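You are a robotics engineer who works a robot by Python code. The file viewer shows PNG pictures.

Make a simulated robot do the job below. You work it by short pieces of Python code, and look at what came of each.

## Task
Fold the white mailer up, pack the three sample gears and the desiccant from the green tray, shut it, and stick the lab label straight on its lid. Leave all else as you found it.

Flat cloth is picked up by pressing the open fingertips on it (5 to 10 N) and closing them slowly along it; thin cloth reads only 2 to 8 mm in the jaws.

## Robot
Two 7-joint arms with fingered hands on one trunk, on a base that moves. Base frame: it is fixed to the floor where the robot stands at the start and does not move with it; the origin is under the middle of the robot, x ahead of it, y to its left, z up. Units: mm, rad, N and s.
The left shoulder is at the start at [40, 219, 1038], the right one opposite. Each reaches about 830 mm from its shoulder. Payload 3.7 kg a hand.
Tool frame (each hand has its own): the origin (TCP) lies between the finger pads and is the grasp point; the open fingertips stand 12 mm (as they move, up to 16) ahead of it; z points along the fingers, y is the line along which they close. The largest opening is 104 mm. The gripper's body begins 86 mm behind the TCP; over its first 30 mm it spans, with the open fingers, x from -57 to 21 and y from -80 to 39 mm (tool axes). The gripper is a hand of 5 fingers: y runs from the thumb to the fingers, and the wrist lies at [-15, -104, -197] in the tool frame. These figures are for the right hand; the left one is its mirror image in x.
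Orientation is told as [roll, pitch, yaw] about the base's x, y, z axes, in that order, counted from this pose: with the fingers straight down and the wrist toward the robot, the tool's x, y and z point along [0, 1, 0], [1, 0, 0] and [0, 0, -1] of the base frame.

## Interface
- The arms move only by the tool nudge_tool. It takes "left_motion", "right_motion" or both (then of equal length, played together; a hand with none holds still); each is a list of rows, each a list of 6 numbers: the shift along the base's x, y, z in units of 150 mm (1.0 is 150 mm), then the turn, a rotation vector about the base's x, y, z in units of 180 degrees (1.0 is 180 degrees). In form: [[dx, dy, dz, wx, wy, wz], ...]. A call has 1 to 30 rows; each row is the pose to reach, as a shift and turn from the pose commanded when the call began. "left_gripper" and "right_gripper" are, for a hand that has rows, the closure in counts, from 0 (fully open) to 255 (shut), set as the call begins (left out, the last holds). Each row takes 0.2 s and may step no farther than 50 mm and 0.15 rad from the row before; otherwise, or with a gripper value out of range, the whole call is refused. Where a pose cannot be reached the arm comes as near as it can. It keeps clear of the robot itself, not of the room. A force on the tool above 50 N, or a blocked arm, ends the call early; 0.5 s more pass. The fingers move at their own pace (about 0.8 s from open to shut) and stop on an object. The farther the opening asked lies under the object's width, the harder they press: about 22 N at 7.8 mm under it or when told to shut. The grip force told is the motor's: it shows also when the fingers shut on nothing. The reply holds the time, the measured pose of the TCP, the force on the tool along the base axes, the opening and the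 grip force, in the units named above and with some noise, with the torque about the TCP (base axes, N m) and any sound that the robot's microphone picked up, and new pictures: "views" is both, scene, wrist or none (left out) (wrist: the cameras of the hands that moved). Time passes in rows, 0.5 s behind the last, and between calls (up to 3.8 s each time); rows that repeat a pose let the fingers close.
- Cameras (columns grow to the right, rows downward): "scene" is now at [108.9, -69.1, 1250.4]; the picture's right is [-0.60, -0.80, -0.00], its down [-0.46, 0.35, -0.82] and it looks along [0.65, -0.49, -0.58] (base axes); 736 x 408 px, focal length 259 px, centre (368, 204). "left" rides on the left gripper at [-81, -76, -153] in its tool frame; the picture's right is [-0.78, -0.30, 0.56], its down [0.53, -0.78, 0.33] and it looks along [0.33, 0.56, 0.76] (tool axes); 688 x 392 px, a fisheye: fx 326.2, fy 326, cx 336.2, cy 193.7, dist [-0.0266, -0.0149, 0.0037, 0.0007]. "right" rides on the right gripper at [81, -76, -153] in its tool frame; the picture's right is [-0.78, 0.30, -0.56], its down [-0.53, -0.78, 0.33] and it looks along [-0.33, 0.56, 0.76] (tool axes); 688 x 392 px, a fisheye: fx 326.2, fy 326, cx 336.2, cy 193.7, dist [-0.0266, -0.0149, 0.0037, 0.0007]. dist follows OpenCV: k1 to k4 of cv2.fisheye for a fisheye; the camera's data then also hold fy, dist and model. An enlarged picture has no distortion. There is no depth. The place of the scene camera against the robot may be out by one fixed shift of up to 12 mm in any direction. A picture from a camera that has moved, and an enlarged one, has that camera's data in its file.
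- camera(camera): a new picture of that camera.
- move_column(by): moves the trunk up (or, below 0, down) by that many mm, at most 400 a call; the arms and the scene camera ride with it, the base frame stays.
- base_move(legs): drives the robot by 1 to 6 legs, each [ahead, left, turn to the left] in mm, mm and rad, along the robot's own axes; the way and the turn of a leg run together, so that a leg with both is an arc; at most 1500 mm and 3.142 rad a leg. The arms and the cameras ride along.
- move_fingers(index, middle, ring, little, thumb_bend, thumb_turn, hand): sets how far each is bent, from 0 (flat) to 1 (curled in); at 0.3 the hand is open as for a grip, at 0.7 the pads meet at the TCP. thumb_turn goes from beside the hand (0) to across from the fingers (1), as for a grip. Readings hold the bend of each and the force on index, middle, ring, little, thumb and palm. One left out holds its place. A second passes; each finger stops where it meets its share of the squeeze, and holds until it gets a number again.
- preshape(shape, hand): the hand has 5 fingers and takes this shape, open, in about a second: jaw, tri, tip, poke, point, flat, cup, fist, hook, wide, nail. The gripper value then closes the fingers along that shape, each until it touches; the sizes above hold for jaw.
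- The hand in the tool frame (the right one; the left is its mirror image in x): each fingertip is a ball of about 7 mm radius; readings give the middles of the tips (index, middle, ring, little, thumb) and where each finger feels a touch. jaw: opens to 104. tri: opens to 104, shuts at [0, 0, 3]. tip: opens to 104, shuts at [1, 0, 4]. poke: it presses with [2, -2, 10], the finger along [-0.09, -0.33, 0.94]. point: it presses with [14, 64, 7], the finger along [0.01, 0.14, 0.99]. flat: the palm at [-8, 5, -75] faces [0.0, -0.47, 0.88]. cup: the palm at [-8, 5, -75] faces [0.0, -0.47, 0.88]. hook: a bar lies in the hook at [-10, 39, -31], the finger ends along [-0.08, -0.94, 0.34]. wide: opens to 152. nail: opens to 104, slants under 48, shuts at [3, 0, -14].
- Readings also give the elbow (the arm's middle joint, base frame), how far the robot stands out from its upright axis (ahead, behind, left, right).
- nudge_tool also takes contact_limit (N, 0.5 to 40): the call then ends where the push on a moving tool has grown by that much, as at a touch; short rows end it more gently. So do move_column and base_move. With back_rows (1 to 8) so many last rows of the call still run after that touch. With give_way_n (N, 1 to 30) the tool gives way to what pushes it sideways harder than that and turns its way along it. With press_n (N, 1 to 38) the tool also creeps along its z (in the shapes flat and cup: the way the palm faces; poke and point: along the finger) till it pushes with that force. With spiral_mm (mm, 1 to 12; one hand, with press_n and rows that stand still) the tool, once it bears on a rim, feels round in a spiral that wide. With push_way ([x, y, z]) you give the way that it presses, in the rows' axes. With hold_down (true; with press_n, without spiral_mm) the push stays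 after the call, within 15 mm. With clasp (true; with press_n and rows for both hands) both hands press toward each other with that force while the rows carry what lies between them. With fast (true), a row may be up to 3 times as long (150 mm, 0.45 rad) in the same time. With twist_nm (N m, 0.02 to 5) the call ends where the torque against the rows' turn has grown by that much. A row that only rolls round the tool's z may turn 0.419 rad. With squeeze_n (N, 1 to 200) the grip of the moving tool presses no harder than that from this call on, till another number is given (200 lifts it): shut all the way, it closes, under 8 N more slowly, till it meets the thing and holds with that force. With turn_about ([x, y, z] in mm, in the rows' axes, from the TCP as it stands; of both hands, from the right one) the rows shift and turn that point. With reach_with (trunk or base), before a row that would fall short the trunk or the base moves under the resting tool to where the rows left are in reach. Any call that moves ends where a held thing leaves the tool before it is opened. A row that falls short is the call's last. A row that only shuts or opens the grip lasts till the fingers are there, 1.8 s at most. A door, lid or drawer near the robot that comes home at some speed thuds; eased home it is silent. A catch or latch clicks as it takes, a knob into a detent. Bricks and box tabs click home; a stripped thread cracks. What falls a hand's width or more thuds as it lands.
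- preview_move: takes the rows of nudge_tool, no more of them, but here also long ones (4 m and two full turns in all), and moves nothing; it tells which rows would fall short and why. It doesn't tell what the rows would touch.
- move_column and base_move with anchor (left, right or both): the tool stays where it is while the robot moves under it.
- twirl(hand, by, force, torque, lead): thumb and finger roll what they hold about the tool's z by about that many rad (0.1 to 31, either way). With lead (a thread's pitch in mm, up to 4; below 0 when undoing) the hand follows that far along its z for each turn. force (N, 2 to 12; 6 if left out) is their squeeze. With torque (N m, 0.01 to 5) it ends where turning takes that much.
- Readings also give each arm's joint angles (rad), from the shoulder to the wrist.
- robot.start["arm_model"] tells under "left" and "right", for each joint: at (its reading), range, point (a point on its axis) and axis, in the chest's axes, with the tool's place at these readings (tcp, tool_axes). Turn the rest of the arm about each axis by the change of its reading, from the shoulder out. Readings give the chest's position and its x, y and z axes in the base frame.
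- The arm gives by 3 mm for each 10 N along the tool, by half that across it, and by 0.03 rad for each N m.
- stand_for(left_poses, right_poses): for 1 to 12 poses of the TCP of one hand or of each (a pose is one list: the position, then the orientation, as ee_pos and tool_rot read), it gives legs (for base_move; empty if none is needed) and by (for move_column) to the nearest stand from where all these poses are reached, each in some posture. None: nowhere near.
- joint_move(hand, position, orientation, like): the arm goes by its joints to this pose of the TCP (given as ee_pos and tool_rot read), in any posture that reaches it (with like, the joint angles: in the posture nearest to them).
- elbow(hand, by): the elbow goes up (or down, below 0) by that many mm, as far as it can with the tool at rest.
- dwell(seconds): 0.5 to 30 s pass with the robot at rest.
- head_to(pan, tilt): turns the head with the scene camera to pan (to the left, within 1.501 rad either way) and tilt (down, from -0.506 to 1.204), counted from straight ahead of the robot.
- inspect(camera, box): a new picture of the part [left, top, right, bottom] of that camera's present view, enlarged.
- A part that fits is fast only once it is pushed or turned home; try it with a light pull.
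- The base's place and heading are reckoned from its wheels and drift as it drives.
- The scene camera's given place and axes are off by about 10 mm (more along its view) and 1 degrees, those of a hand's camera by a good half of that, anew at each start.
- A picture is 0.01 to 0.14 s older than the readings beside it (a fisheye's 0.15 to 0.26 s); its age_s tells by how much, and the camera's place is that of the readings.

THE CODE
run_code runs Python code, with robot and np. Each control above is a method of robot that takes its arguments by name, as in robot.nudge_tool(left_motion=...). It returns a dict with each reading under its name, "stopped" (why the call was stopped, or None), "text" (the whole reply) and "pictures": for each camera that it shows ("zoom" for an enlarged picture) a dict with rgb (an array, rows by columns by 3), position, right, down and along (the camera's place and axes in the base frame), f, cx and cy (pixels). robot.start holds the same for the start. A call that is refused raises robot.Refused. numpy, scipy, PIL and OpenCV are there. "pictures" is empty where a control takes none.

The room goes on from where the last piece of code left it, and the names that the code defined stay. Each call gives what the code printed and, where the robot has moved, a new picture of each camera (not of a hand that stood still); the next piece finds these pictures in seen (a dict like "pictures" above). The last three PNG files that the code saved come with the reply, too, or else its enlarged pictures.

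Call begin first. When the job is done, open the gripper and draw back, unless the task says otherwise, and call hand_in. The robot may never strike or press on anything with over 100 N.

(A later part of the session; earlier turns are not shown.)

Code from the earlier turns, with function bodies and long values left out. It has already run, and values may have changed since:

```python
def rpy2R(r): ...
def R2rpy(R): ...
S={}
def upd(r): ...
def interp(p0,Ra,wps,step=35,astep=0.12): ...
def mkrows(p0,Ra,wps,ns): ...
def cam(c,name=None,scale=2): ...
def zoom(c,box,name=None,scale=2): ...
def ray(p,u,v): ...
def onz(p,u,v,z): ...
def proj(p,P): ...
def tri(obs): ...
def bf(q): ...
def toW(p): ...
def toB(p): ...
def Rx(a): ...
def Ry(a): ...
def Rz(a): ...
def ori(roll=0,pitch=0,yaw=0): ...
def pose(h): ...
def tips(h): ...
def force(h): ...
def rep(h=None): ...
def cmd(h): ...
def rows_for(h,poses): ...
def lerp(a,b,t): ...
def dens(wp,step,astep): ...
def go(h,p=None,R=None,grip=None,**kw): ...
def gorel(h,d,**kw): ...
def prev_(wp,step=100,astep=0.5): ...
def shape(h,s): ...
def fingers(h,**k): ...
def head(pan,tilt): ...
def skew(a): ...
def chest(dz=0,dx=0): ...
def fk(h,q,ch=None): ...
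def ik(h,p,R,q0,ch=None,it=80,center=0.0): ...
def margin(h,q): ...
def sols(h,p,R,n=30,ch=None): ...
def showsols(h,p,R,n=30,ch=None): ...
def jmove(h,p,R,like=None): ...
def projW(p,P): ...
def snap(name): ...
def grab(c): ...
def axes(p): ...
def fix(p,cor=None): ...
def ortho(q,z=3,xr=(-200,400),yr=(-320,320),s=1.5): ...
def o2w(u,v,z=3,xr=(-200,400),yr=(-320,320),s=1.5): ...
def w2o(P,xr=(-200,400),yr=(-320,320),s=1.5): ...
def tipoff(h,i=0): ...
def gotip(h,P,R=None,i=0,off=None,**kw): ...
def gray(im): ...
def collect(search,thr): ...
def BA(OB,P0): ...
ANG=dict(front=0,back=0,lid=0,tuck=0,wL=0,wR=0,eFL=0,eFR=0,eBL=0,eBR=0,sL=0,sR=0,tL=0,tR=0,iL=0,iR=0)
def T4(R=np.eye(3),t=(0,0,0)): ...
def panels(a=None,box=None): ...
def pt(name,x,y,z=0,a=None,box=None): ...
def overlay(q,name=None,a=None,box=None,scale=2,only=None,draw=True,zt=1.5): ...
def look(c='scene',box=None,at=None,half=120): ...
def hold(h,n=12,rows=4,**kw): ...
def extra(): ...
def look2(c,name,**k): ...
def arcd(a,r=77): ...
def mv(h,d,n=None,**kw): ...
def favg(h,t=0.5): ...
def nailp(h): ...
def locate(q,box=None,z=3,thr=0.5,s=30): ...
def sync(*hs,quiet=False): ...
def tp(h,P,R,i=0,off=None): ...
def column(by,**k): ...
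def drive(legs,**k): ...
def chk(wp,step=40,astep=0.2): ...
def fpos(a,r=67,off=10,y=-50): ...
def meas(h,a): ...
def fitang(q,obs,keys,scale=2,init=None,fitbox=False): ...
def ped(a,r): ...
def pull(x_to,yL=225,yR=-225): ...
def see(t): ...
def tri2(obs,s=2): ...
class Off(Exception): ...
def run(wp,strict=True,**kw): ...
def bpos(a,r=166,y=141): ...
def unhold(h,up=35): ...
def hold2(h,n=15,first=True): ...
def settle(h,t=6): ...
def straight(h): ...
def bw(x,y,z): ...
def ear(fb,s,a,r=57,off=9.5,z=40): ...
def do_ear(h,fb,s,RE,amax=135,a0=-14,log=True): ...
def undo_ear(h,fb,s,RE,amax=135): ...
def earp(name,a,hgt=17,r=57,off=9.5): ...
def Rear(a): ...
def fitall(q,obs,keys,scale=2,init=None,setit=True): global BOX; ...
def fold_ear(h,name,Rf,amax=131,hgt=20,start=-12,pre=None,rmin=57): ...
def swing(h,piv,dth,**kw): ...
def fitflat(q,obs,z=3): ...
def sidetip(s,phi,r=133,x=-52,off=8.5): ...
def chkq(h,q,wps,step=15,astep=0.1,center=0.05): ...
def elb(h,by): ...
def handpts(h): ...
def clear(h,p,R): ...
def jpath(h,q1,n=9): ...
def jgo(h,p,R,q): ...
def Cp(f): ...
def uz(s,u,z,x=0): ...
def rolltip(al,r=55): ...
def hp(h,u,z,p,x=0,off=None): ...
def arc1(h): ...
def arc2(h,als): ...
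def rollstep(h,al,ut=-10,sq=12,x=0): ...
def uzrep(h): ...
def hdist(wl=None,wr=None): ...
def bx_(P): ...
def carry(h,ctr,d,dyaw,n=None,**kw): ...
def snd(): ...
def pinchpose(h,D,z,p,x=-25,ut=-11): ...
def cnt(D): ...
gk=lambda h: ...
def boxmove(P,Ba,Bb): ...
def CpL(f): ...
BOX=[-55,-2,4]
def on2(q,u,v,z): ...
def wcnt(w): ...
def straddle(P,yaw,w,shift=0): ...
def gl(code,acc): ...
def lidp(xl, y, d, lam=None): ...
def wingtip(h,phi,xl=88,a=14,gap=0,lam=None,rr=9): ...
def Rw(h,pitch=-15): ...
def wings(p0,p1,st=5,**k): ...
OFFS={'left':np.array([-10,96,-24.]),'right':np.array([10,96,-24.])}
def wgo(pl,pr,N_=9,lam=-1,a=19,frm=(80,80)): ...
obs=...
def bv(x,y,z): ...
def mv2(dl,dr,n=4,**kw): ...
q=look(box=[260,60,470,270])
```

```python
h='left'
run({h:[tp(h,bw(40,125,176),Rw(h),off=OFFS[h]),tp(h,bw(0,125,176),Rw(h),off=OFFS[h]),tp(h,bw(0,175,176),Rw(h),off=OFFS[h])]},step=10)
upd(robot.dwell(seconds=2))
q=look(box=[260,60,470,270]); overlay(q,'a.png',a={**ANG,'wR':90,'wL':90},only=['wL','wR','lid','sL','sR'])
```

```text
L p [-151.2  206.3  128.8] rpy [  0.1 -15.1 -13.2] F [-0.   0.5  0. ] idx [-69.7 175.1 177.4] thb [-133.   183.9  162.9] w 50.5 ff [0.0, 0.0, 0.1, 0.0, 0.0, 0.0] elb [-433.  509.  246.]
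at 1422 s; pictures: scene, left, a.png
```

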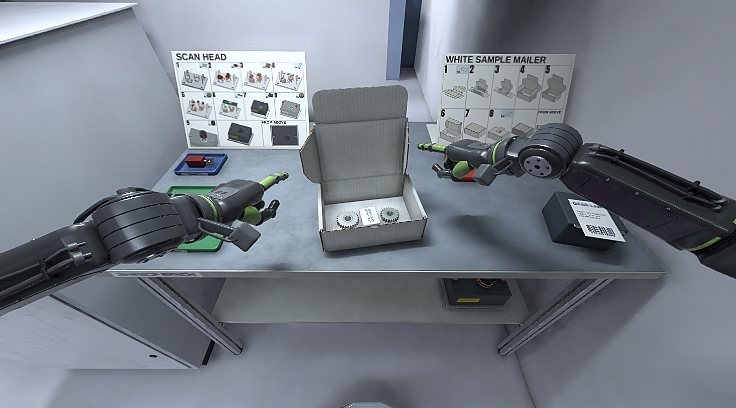

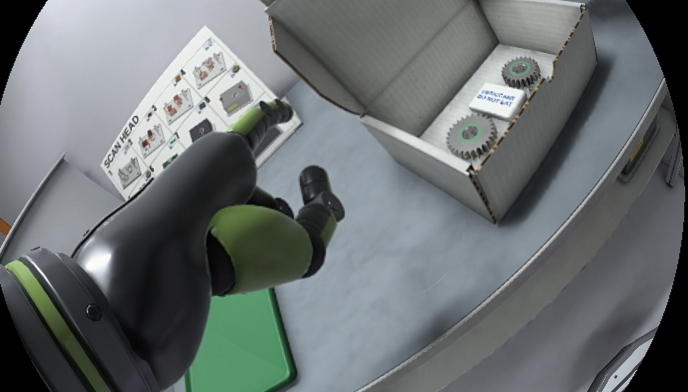

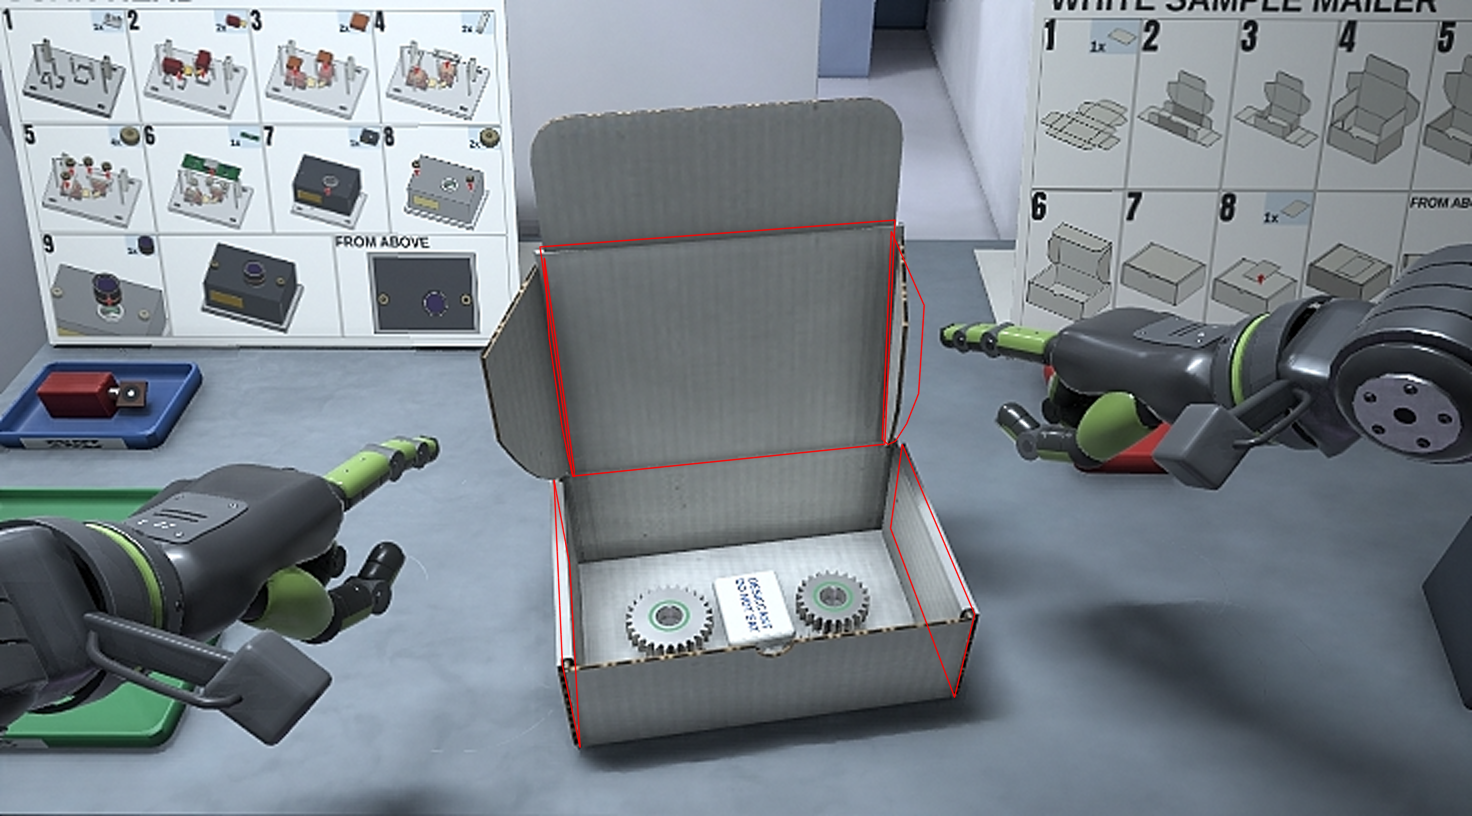

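```python
obs=[('sL',-77.5,0,580,747),('sR',-77.5,0,955,697),('sL',-77.5,79,557,666),('sR',-77.5,-79,977,613),('lid',149,105.5,537,251),('lid',149,-105.5,901,224),('wR',119,-70,906,315),('wL',119,70,483,354),('tuck',72,0,713,106)]
fitall(q,obs,['lid','wL','wR','tuck'],init=[-5,58,98,0])
h='left'
lam0=90-ANG['back']-ANG['lid']; print(lam0)
run({h:[tp(h,wingtip(h,56,a=24,gap=22,xl=92),Rw(h),off=OFFS[h]),tp(h,wingtip(h,56,a=24,gap=2,xl=92),Rw(h),off=OFFS[h])]},step=12,quiet=True)
run({h:[tp(h,wingtip(h,p_,a=25,xl=92,lam=lam0),Rw(h),off=OFFS[h]) for p_ in np.linspace(60,124,14)]},step=8)
q=look(box=[260,60,470,270]); overlay(q,'b.png',a={**ANG,'wL':124},only=['wL','wR','lid','sL','sR'])
upd(robot.dwell(seconds=3))
q=look(box=[260,60,470,270]); overlay(q,'a.png',a={**ANG,'wL':124},only=['wL','wR','lid','sL','sR'])
```

```text
{'lid': np.float64(-4.7), 'wL': np.float64(61.8), 'wR': np.float64(100.5), 'tuck': np.float64(-0.9)} [-41.9   5.3   9.3] res 2.1
9.343657590317049
L p [-82.8 129.1 128.8] rpy [ -0.1 -15.  -12.5] F [-1.6  1.9  0.2] idx [  1.1  98.1 182.1] thb [-64.2 106.9 162.9] w 53.5 ff [1.7, 0.0, 0.0, 0.1, 0.1, 0.0] elb [-342.  433.  204.]
  >> left_touch: [[-17.1, 107.7, -27.7], -, -, -, -]
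at 1432 s; pictures: scene, left, b.png, a.png
```

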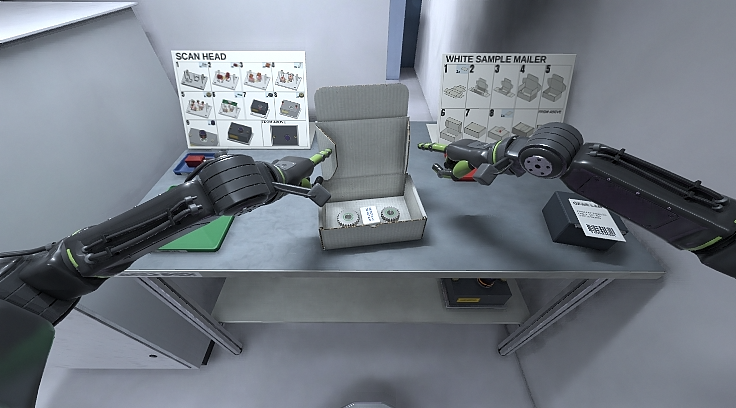

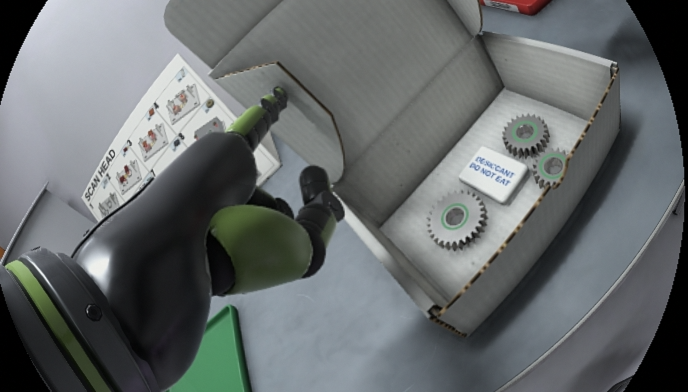

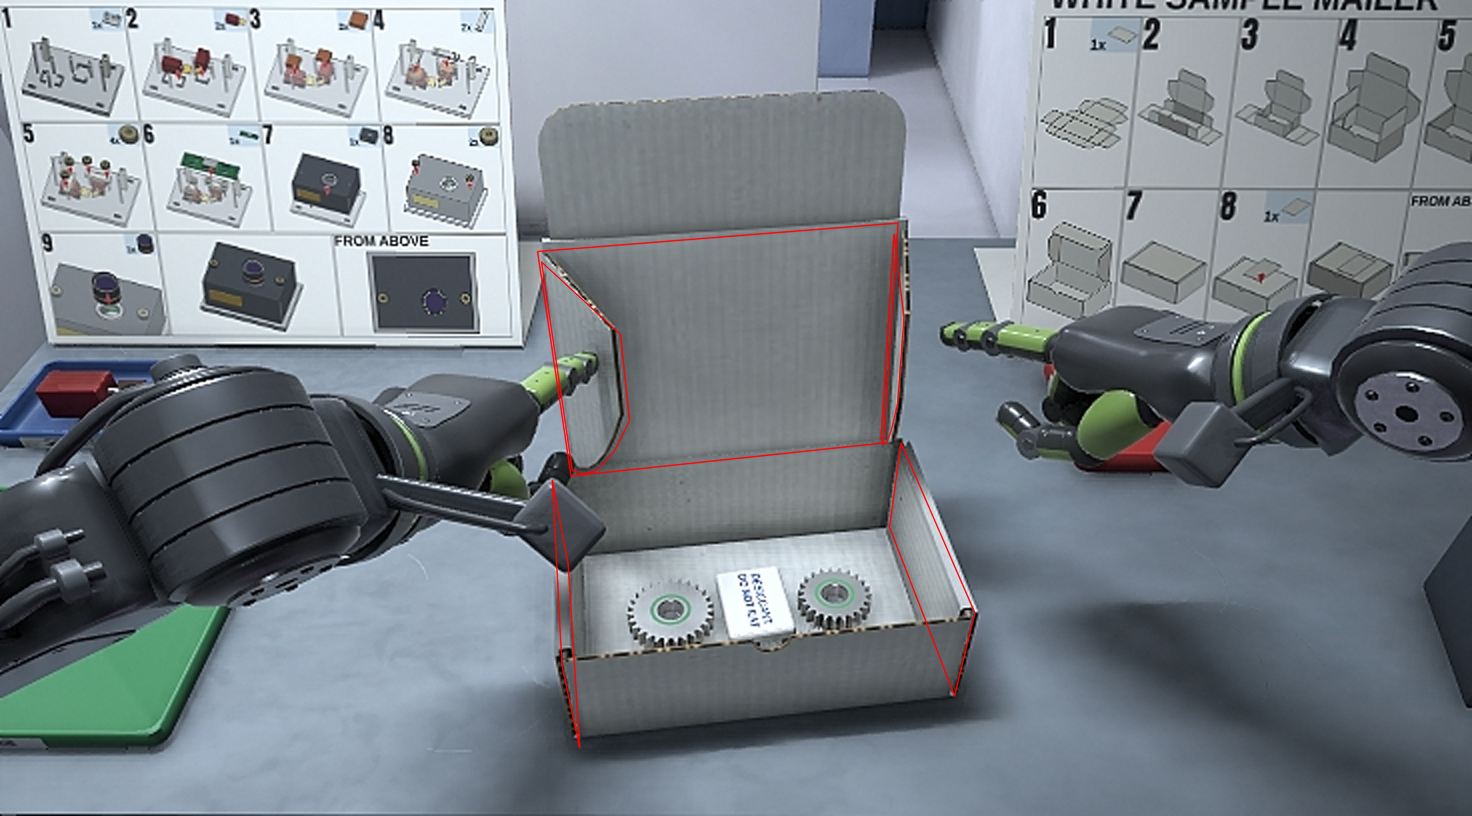

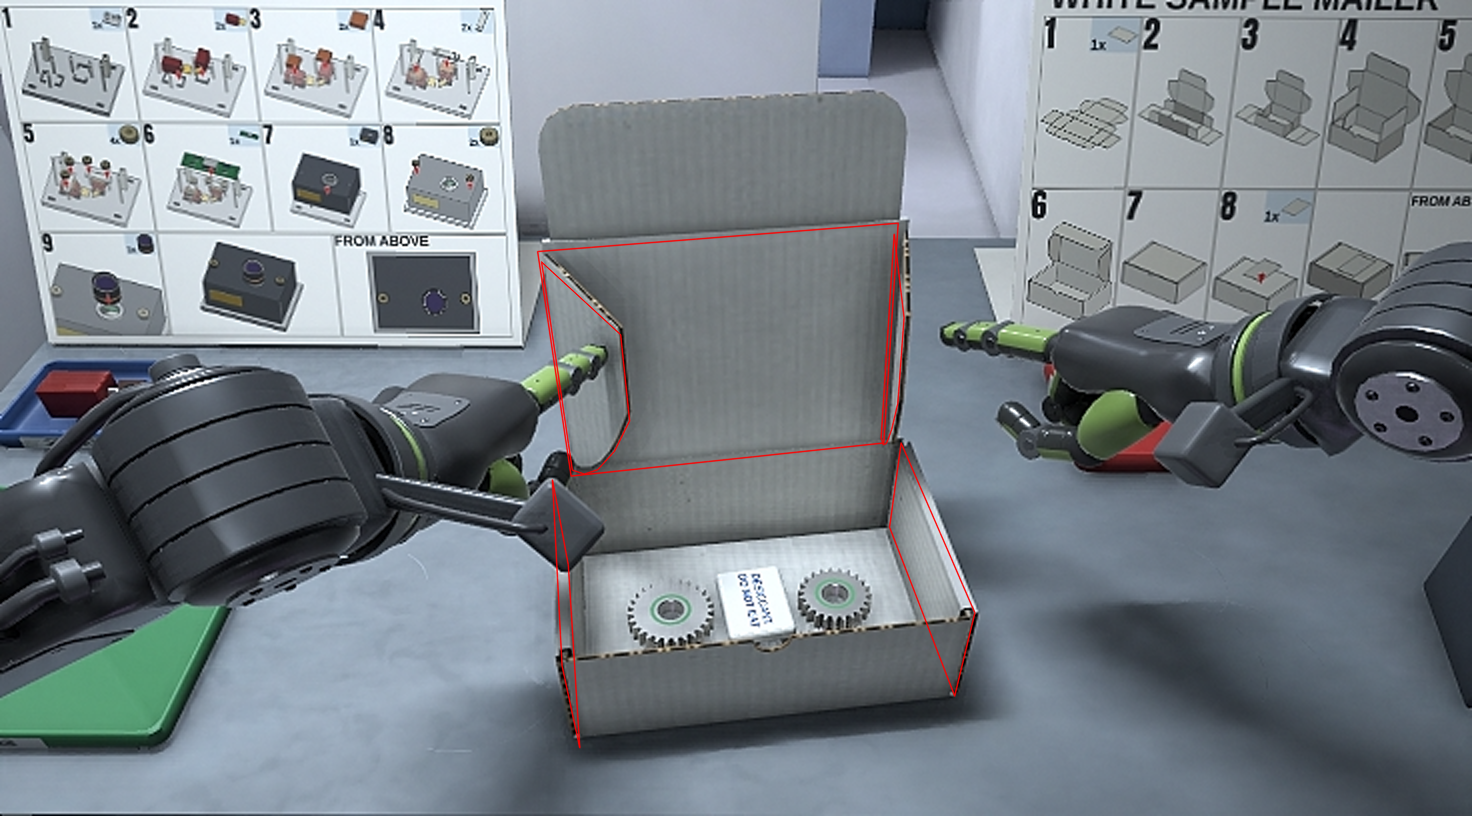

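```python
h='left'
mv(h,bv(-4,20,0),n=5,quiet=True); mv(h,bv(-10,40,0),n=4)
upd(robot.dwell(seconds=2))
q=look(box=[260,60,470,270]); overlay(q,'a.png',a={**ANG,'wL':90},only=['wL','wR','lid','sL','sR'])
```

```text
L p [-106.4  186.6  126.8] rpy [  0.  -15.1 -12.7] F [ 0.7  0.2 -0.4] idx [-24.7 155.6 174.1] thb [-88.  164.3 161. ] w 50.1 ff [0.1, 0.0, 0.0, 0.0, 0.0, 0.0] elb [-391.  482.  226.]
at 1437 s; pictures: scene, left, a.png
```

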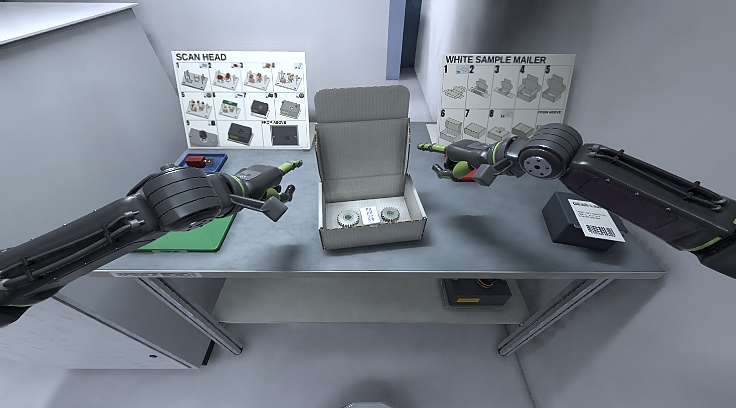

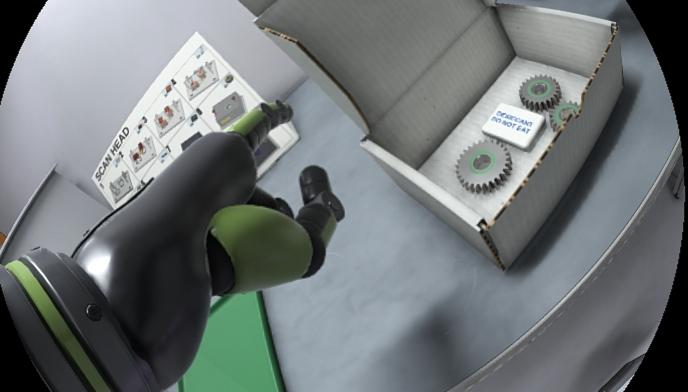

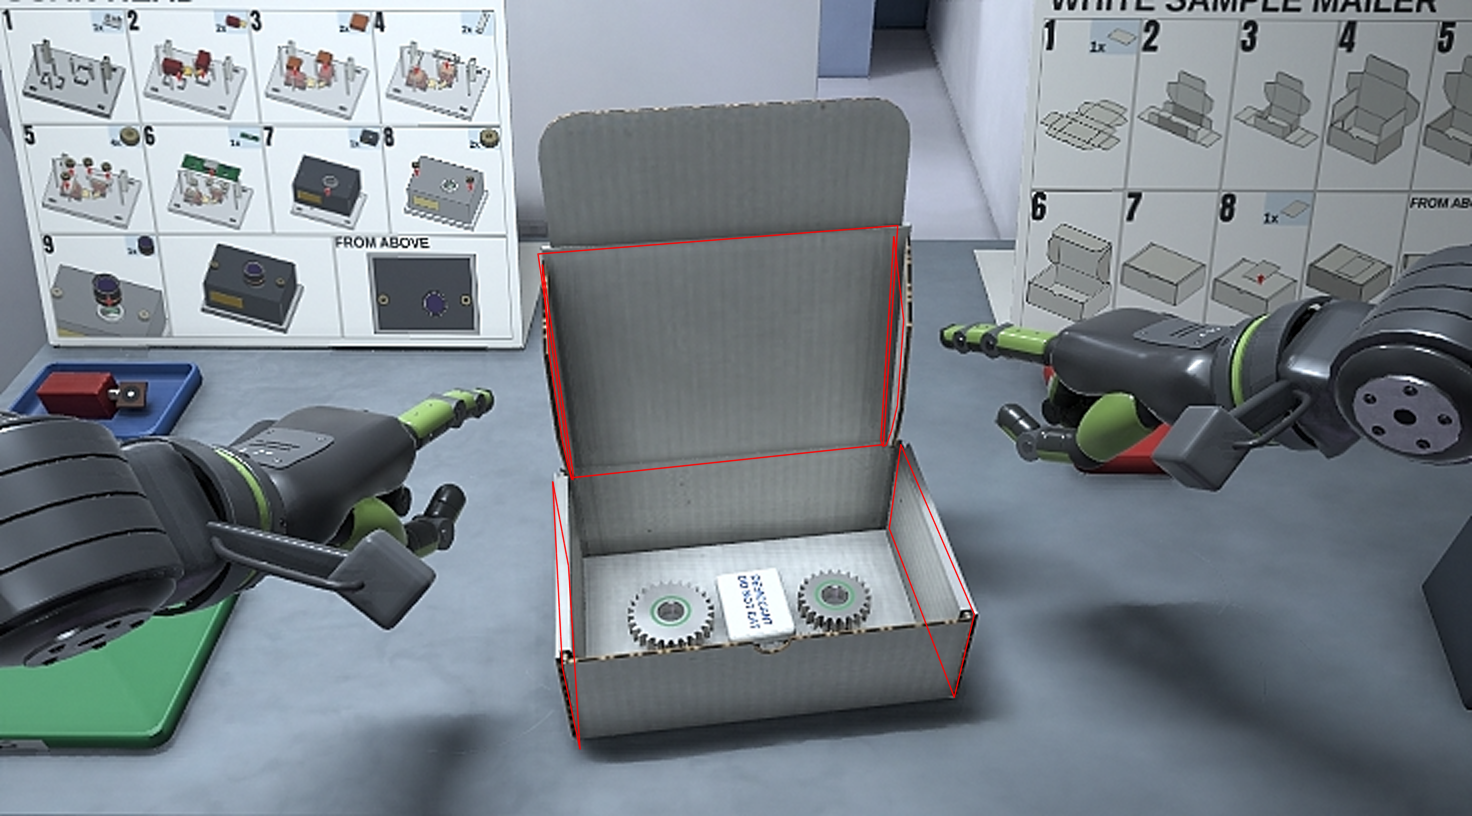

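```python
obs=[('sL',-77.5,0,577,738),('sR',-77.5,0,955,697),('sL',-77.5,79,556,657),('sR',-77.5,-79,977,613),('lid',149,105.5,543,249),('lid',149,-105.5,910,225),('wR',119,-70,908,316),('wL',119,70,546,347),('tuck',72,0,722,104)]
fitall(q,obs,['lid','wL','wR','tuck'],init=[-5,88,98,0])
overlay(q,'a.png',only=['wL','wR','lid','sL','sR','tuck','back'])
def tucktip(th,y,s=54,lam=None,rr=9):
    t=np.radians(th)
    # lid coords (xl,d): tuck dir=(cos,sin), outer normal=(sin,-cos)
    return lidp(149+s*np.cos(t)+rr*np.sin(t),y,s*np.sin(t)-rr*np.cos(t),lam)
OP={'left':np.array([-14,64,-1.]),'right':np.array([14,64,-1.])}
for pit,yaw in [(10,-25),(5,-45),(0,-70),(15,-60),(-5,-30)]:
    Rl=ori(0,pit,BOX[2]+yaw)
    wp={'left':[tp('left',bw(0,160,320),Rl,off=OP['left']),tp('left',tucktip(0,25,s=90,rr=20),Rl,off=OP['left'])]+[tp('left',tucktip(t_,25),Rl,off=OP['left']) for t_ in range(0,111,20)]}
    print(pit,yaw,tucktip(0,25).round(0)); chk(wp)
for pit,yaw in [(-35,0),(-30,10),(-35,15),(-25,20),(-40,-10)]:
    Rr=ori(0,pit,BOX[2]+yaw)
    wp={'right':[tp('right',lidp(125,-150,130),Rr,off=OFFS['right']),tp('right',lidp(125,-30,110),Rr,off=OFFS['right']),tp('right',lidp(125,-30,10),Rr,off=OFFS['right'])]}
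    print(pit,yaw); chk(wp)
print(S['trunk travel left (down, up)'],chest())
```

```text
{'lid': np.float64(-4.5), 'wL': np.float64(87.9), 'wR': np.float64(101.7), 'tuck': np.float64(-0.1)} [-38.2   4.1   7.7] res 2.7
10 -25 [ 81.  45. 278.]
left min margin,joint,row (np.float64(0.31), 4, 0, 17) err 0.0 elbow|y| 483 q [ 1.85  0.45 -1.53  1.46  1.48 -1.41  0.74]
5 -45 [ 81.  45. 278.]
left min margin,joint,row (np.float64(0.33), 4, 0, 16) err 0.0 elbow|y| 488 q [ 1.72  0.54 -1.38  1.45  1.51 -1.32  0.3 ]
0 -70 [ 81.  45. 278.]
left min margin,joint,row (np.float64(0.03), 2, 15, 16) err 1.829 elbow|y| 493 q [ 2.12 -0.37 -1.35  0.06  1.68 -1.84 -2.17]
15 -60 [ 81.  45. 278.]
left min margin,joint,row (np.float64(0.03), 2, 16, 17) err 1.496 elbow|y| 487 q [ 2.15 -0.37 -1.34  0.06  1.52 -1.67 -1.67]
-5 -30 [ 81.  45. 278.]
left min margin,joint,row (np.float64(0.29), 4, 0, 16) err 0.0 elbow|y| 488 q [ 1.69  0.62 -1.41  1.74  1.19 -1.25  0.81]
-35 0
right min margin,joint,row (np.float64(0.14), 4, 2, 10) err 0.0 elbow|y| 479 q [ 0.86  0.38 -0.99  1.87 -0.06 -1.23  1.  ]
-30 10
right min margin,joint,row (np.float64(0.19), 4, 3, 10) err 0.0 elbow|y| 498 q [ 1.04  0.55 -1.12  1.88  0.28 -1.06  0.97]
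-35 15
right min margin,joint,row (np.float64(0.23), 4, 2, 9) err 0.0 elbow|y| 504 q [ 0.94  0.58 -1.04  1.85  0.24 -0.87  0.88]
-25 20
right min margin,joint,row (np.float64(0.28), 4, 4, 10) err 0.0 elbow|y| 508 q [ 1.13  0.63 -1.11  1.81  0.63 -0.91  0.7 ]
-40 -10
right min margin,joint,row (np.float64(0.15), 4, 3, 11) err 0.0 elbow|y| 469 q [ 0.65  0.13 -0.82  1.8  -0.45 -1.26  0.9 ]
[-373.0, 98.0] (array([-594.53 ,    4.616,  315.7  ]), array([[ 1.   ,  0.017,  0.002],
       [-0.017,  1.   , -0.   ],
       [-0.002,  0.   ,  1.   ]]))
at 1437 s; pictures: a.png
```

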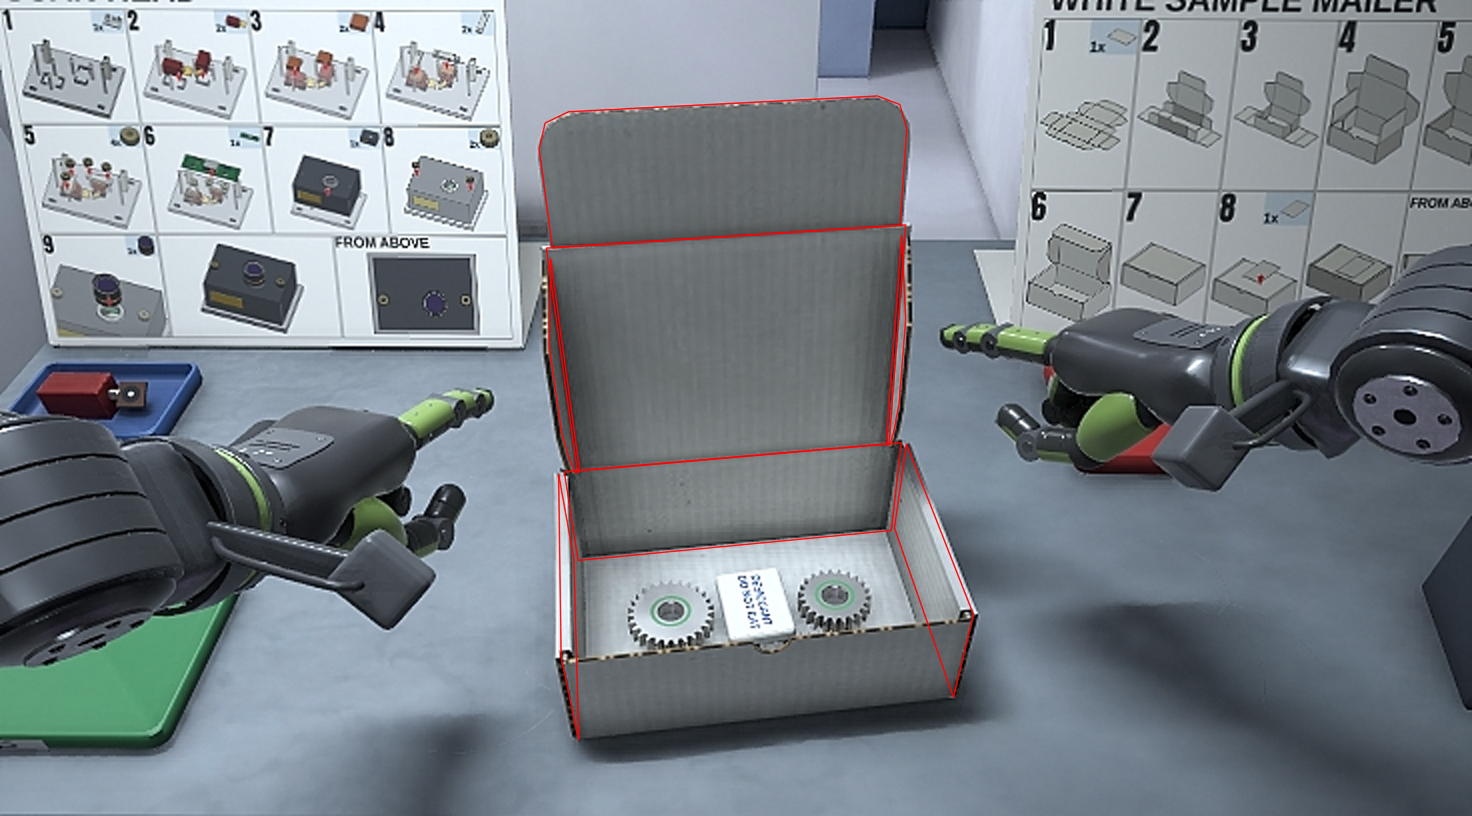

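```python
Rl=ori(0,8,BOX[2]-28); Rr=ori(0,-32,BOX[2]+8)
run({'left':[tp('left',bw(-10,185,215),Rw('left'),off=OFFS['left'])]},quiet=True)
shape('left','point')
wl=[tp('left',bw(10,150,325),Rl,off=OP['left']),tp('left',tucktip(0,32,s=95,rr=16),Rl,off=OP['left'])]
wr=[tp('right',bw(-15,-140,195),Rw('right'),off=OFFS['right']),tp('right',bw(-15,-60,208),Rr,off=OFFS['right']),tp('right',bw(10,8,210),Rr,off=OFFS['right']),tp('right',lidp(131,8,22),Rr,off=OFFS['right'])]
print('hd',hdist(wl[-1],wr[-1]),hdist(tp('left',tucktip(108,32),Rl,off=OP['left']),tp('right',lidp(108,8,10),Rr,off=OFFS['right'])))
chk({'left':wl}); chk({'right':wr})
run({'left':wl}); run({'right':wr}); sync()
print(tipoff('left'),tipoff('right'))
q=look(box=[260,60,470,270]); overlay(q,'a.png',only=['wL','wR','lid','tuck'])
q2=look('left'); overlay(q2,'b.png',only=['lid','tuck'])
q3=look('right'); overlay(q3,'c.png',only=['wL','wR','lid','tuck'])
```

```text
point [0.29, 1.0, 1.0, 1.0, 0.99, 0.87] [[-13.9, 62.2, -0.5], [9.5, -6.7, -56.9], [25.0, -9.9, -62.9], [37.5, -9.5, -66.6], [-17.7, 31.0, -27.0]]
hd (102, np.int64(0), np.int64(0)) (37, np.int64(0), np.int64(11))
left min margin,joint,row (np.float64(0.21), 4, 0, 10) err 0.0 elbow|y| 506 q [ 1.91  0.23 -1.43  0.81  1.53 -1.47  0.26]
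right min margin,joint,row (np.float64(0.2), 4, 4, 9) err 0.0 elbow|y| 495 q [ 1.02  0.43 -1.12  1.9   0.14 -1.19  1.03]
L p [ 39.3  91.2 325.5] rpy [  0.3   8.1 -20.4] F [ 0.1 -0.3  0.1] idx [ 92.3  56.7 317.2] thb [ 65.4  62.5 347.8] w 0.0 ff [0.1, 0.1, 0.1, 0.2, 0.0, 0.0] elb [-248.  263.  391.]
R p [-20.   -6.3 142.8] rpy [  0.2 -32.1  15.6] F [0.2 0.2 0. ] idx [ 42.6  23.8 214.4] thb [-13.3  14.1 181.9] w 50.9 ff [0.0, 0.1, 0.1, 0.0, 0.0, 0.1] elb [-296. -345.  199.]
[-13.9  62.2  -0.5] [ 12.2  96.  -24.3]
at 1446 s; pictures: scene, right, left, a.png, b.png, c.png
```

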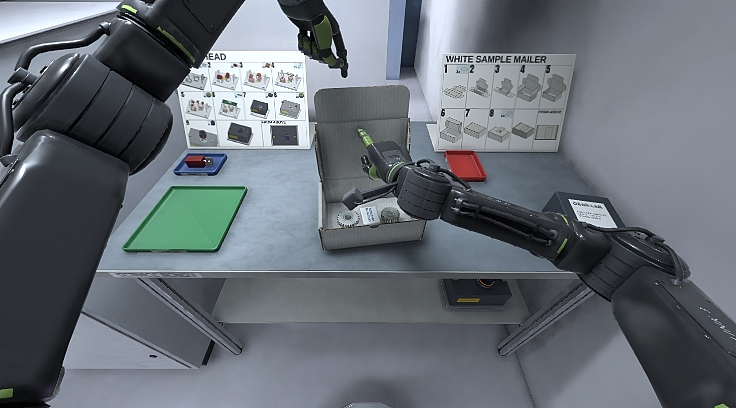

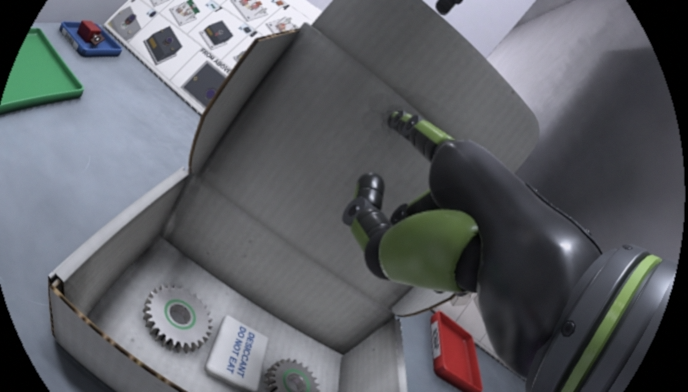

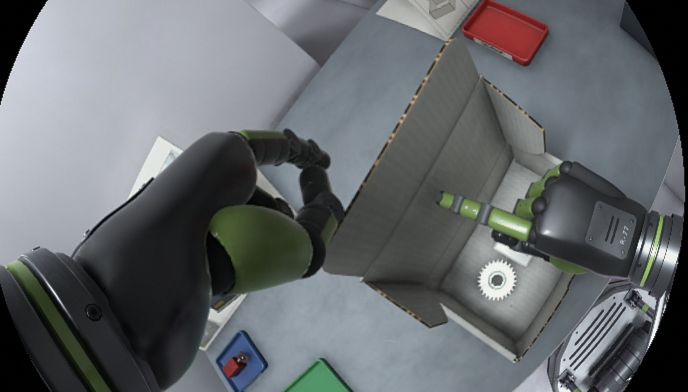

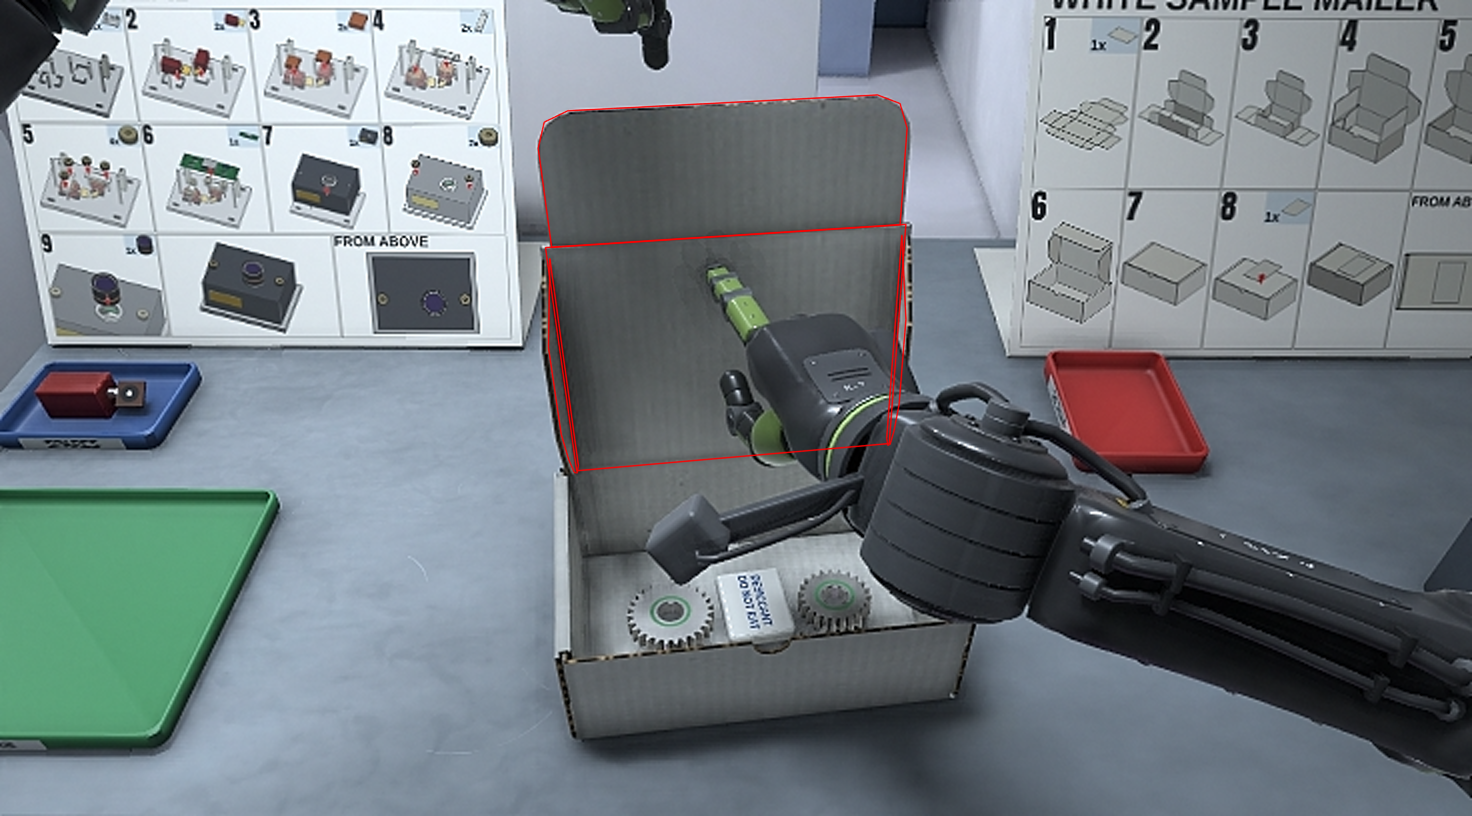

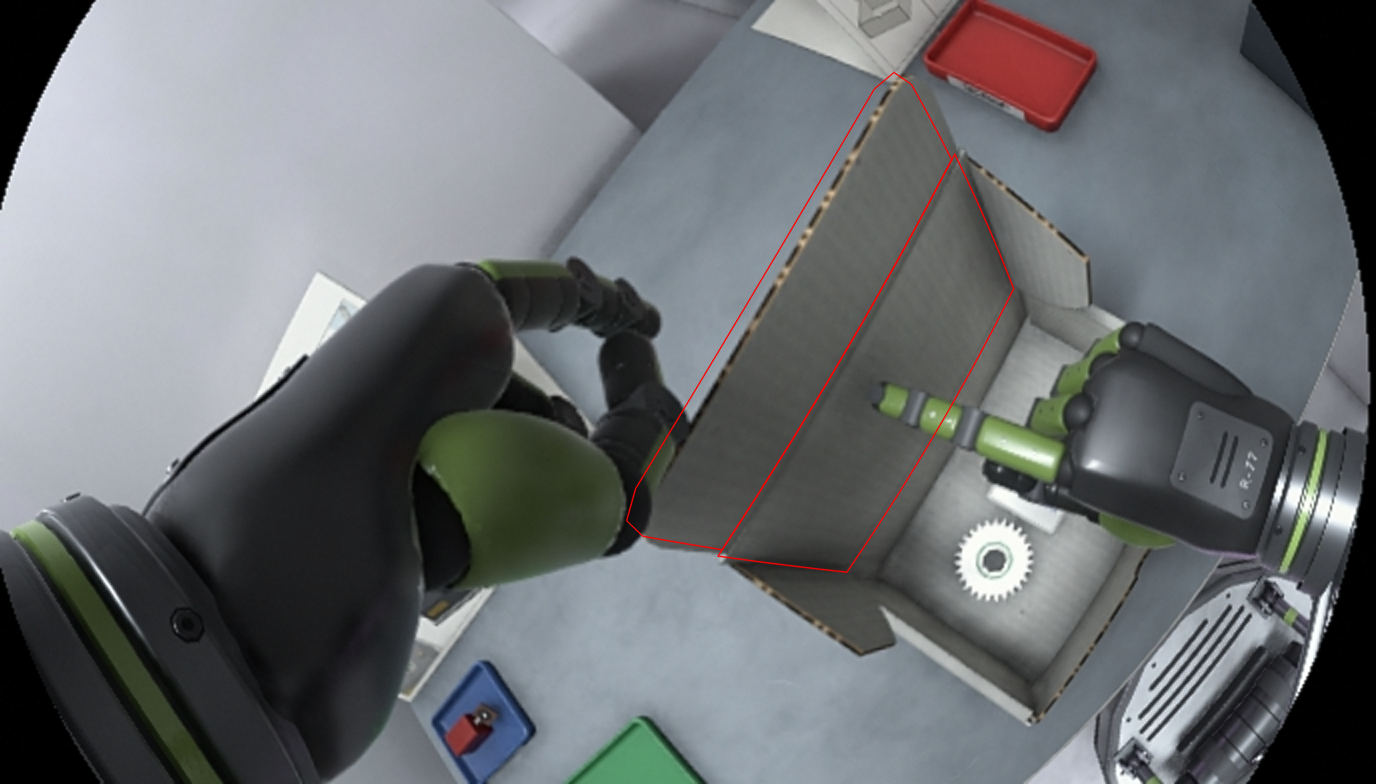

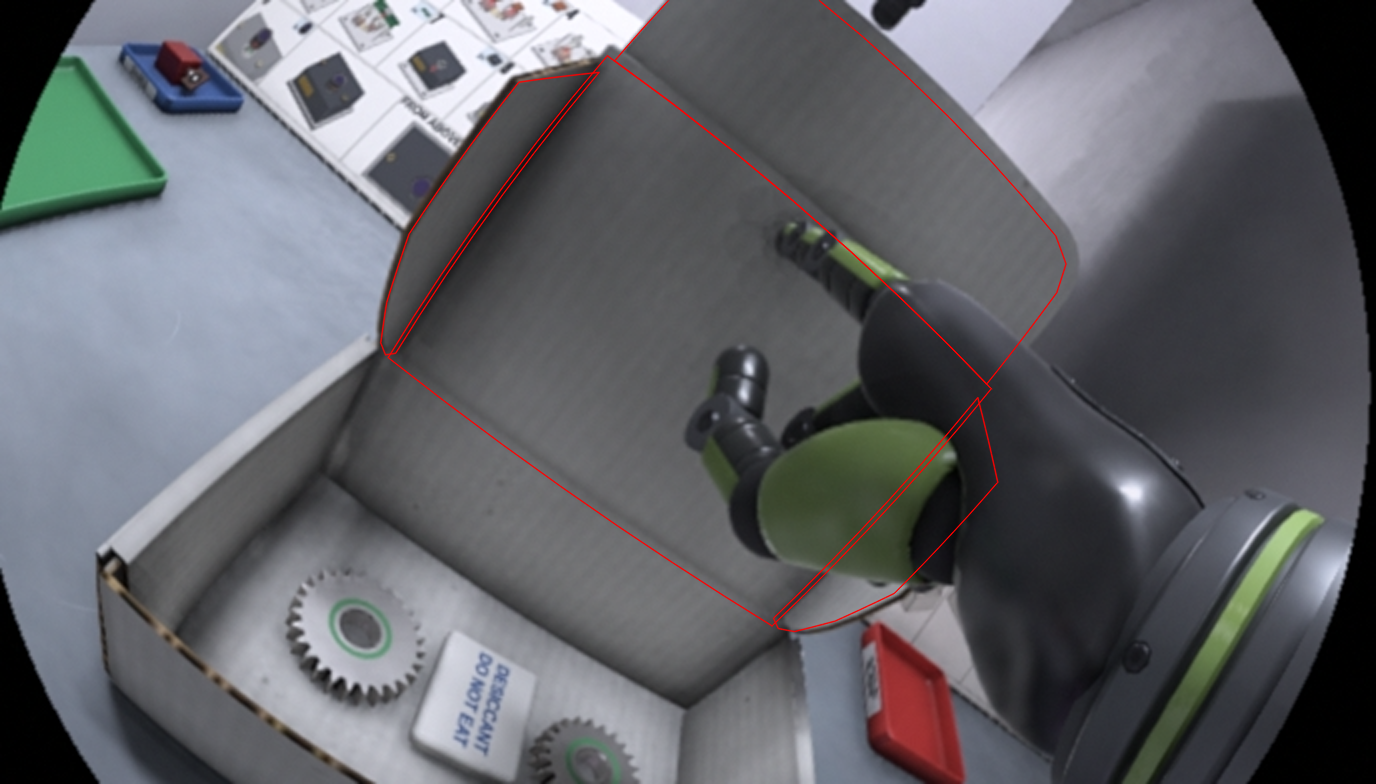

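```python
OP['left']=np.array([-14,63,-1.])
lam0=90-ANG['back']-ANG['lid']
wl=[tp('left',tucktip(0,30,s=55,rr=14),Rl,off=OP['left']),tp('left',tucktip(2,30,s=55,rr=9,lam=5),Rl,off=OP['left'])]
run({'left':wl},step=8)
run({'left':[tp('left',tucktip(t_,30,s=55,lam=5),Rl,off=OP['left']) for t_ in np.linspace(7,55,11)]},step=8)
rep('right')
q=look(box=[260,60,470,270]); overlay(q,'a.png',a={**ANG,'tuck':55,'lid':-0.4},only=['wL','wR','lid','tuck','sL','sR'])
q2=look('left'); overlay(q2,'b.png',a={**ANG,'tuck':55,'lid':-0.4},only=['lid','tuck'])
```

```text
L p [ 12.6  83.2 289.8] rpy [  0.3   7.8 -20.4] F [ 0.4  0.2 -0.4] idx [ 65.6  48.6 281.7] thb [ 38.6  54.5 312.2] w 0.0 ff [0.2, 0.0, 0.1, 0.1, 0.0, 0.0] elb [-248.  295.  361.]
L p [-35.7  75.3 278.8] rpy [  0.1   7.4 -20. ] F [3.9 0.4 3.1] idx [ 17.   40.9 270.1] thb [ -9.6  46.9 301.6] w 0.0 ff [5.4, 0.1, 0.1, 0.0, 0.0, 0.0] elb [-252.  325.  346.]
  >> left_touch: [[-16.4, 58.6, 4.3], -, -, -, -]
  >> right_touch: [[8.1, 103.7, -24.7], -, -, -, -]
R p [-22.1  -5.8 142.1] rpy [  0.2 -33.   16. ] F [-6.4 -1.5 -0.3] idx [ 39.2  24.3 214.8] thb [-16.1  14.4 181.4] w 50.4 ff [6.4, 0.0, 0.0, 0.0, 0.0, 0.0] elb [-299. -348.  198.]
  >> left_touch: [[-16.4, 58.6, 4.3], -, -, -, -]
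  >> right_touch: [[8.1, 103.7, -24.7], -, -, -, -]
at 1451 s; pictures: scene, left, a.png, b.png
```

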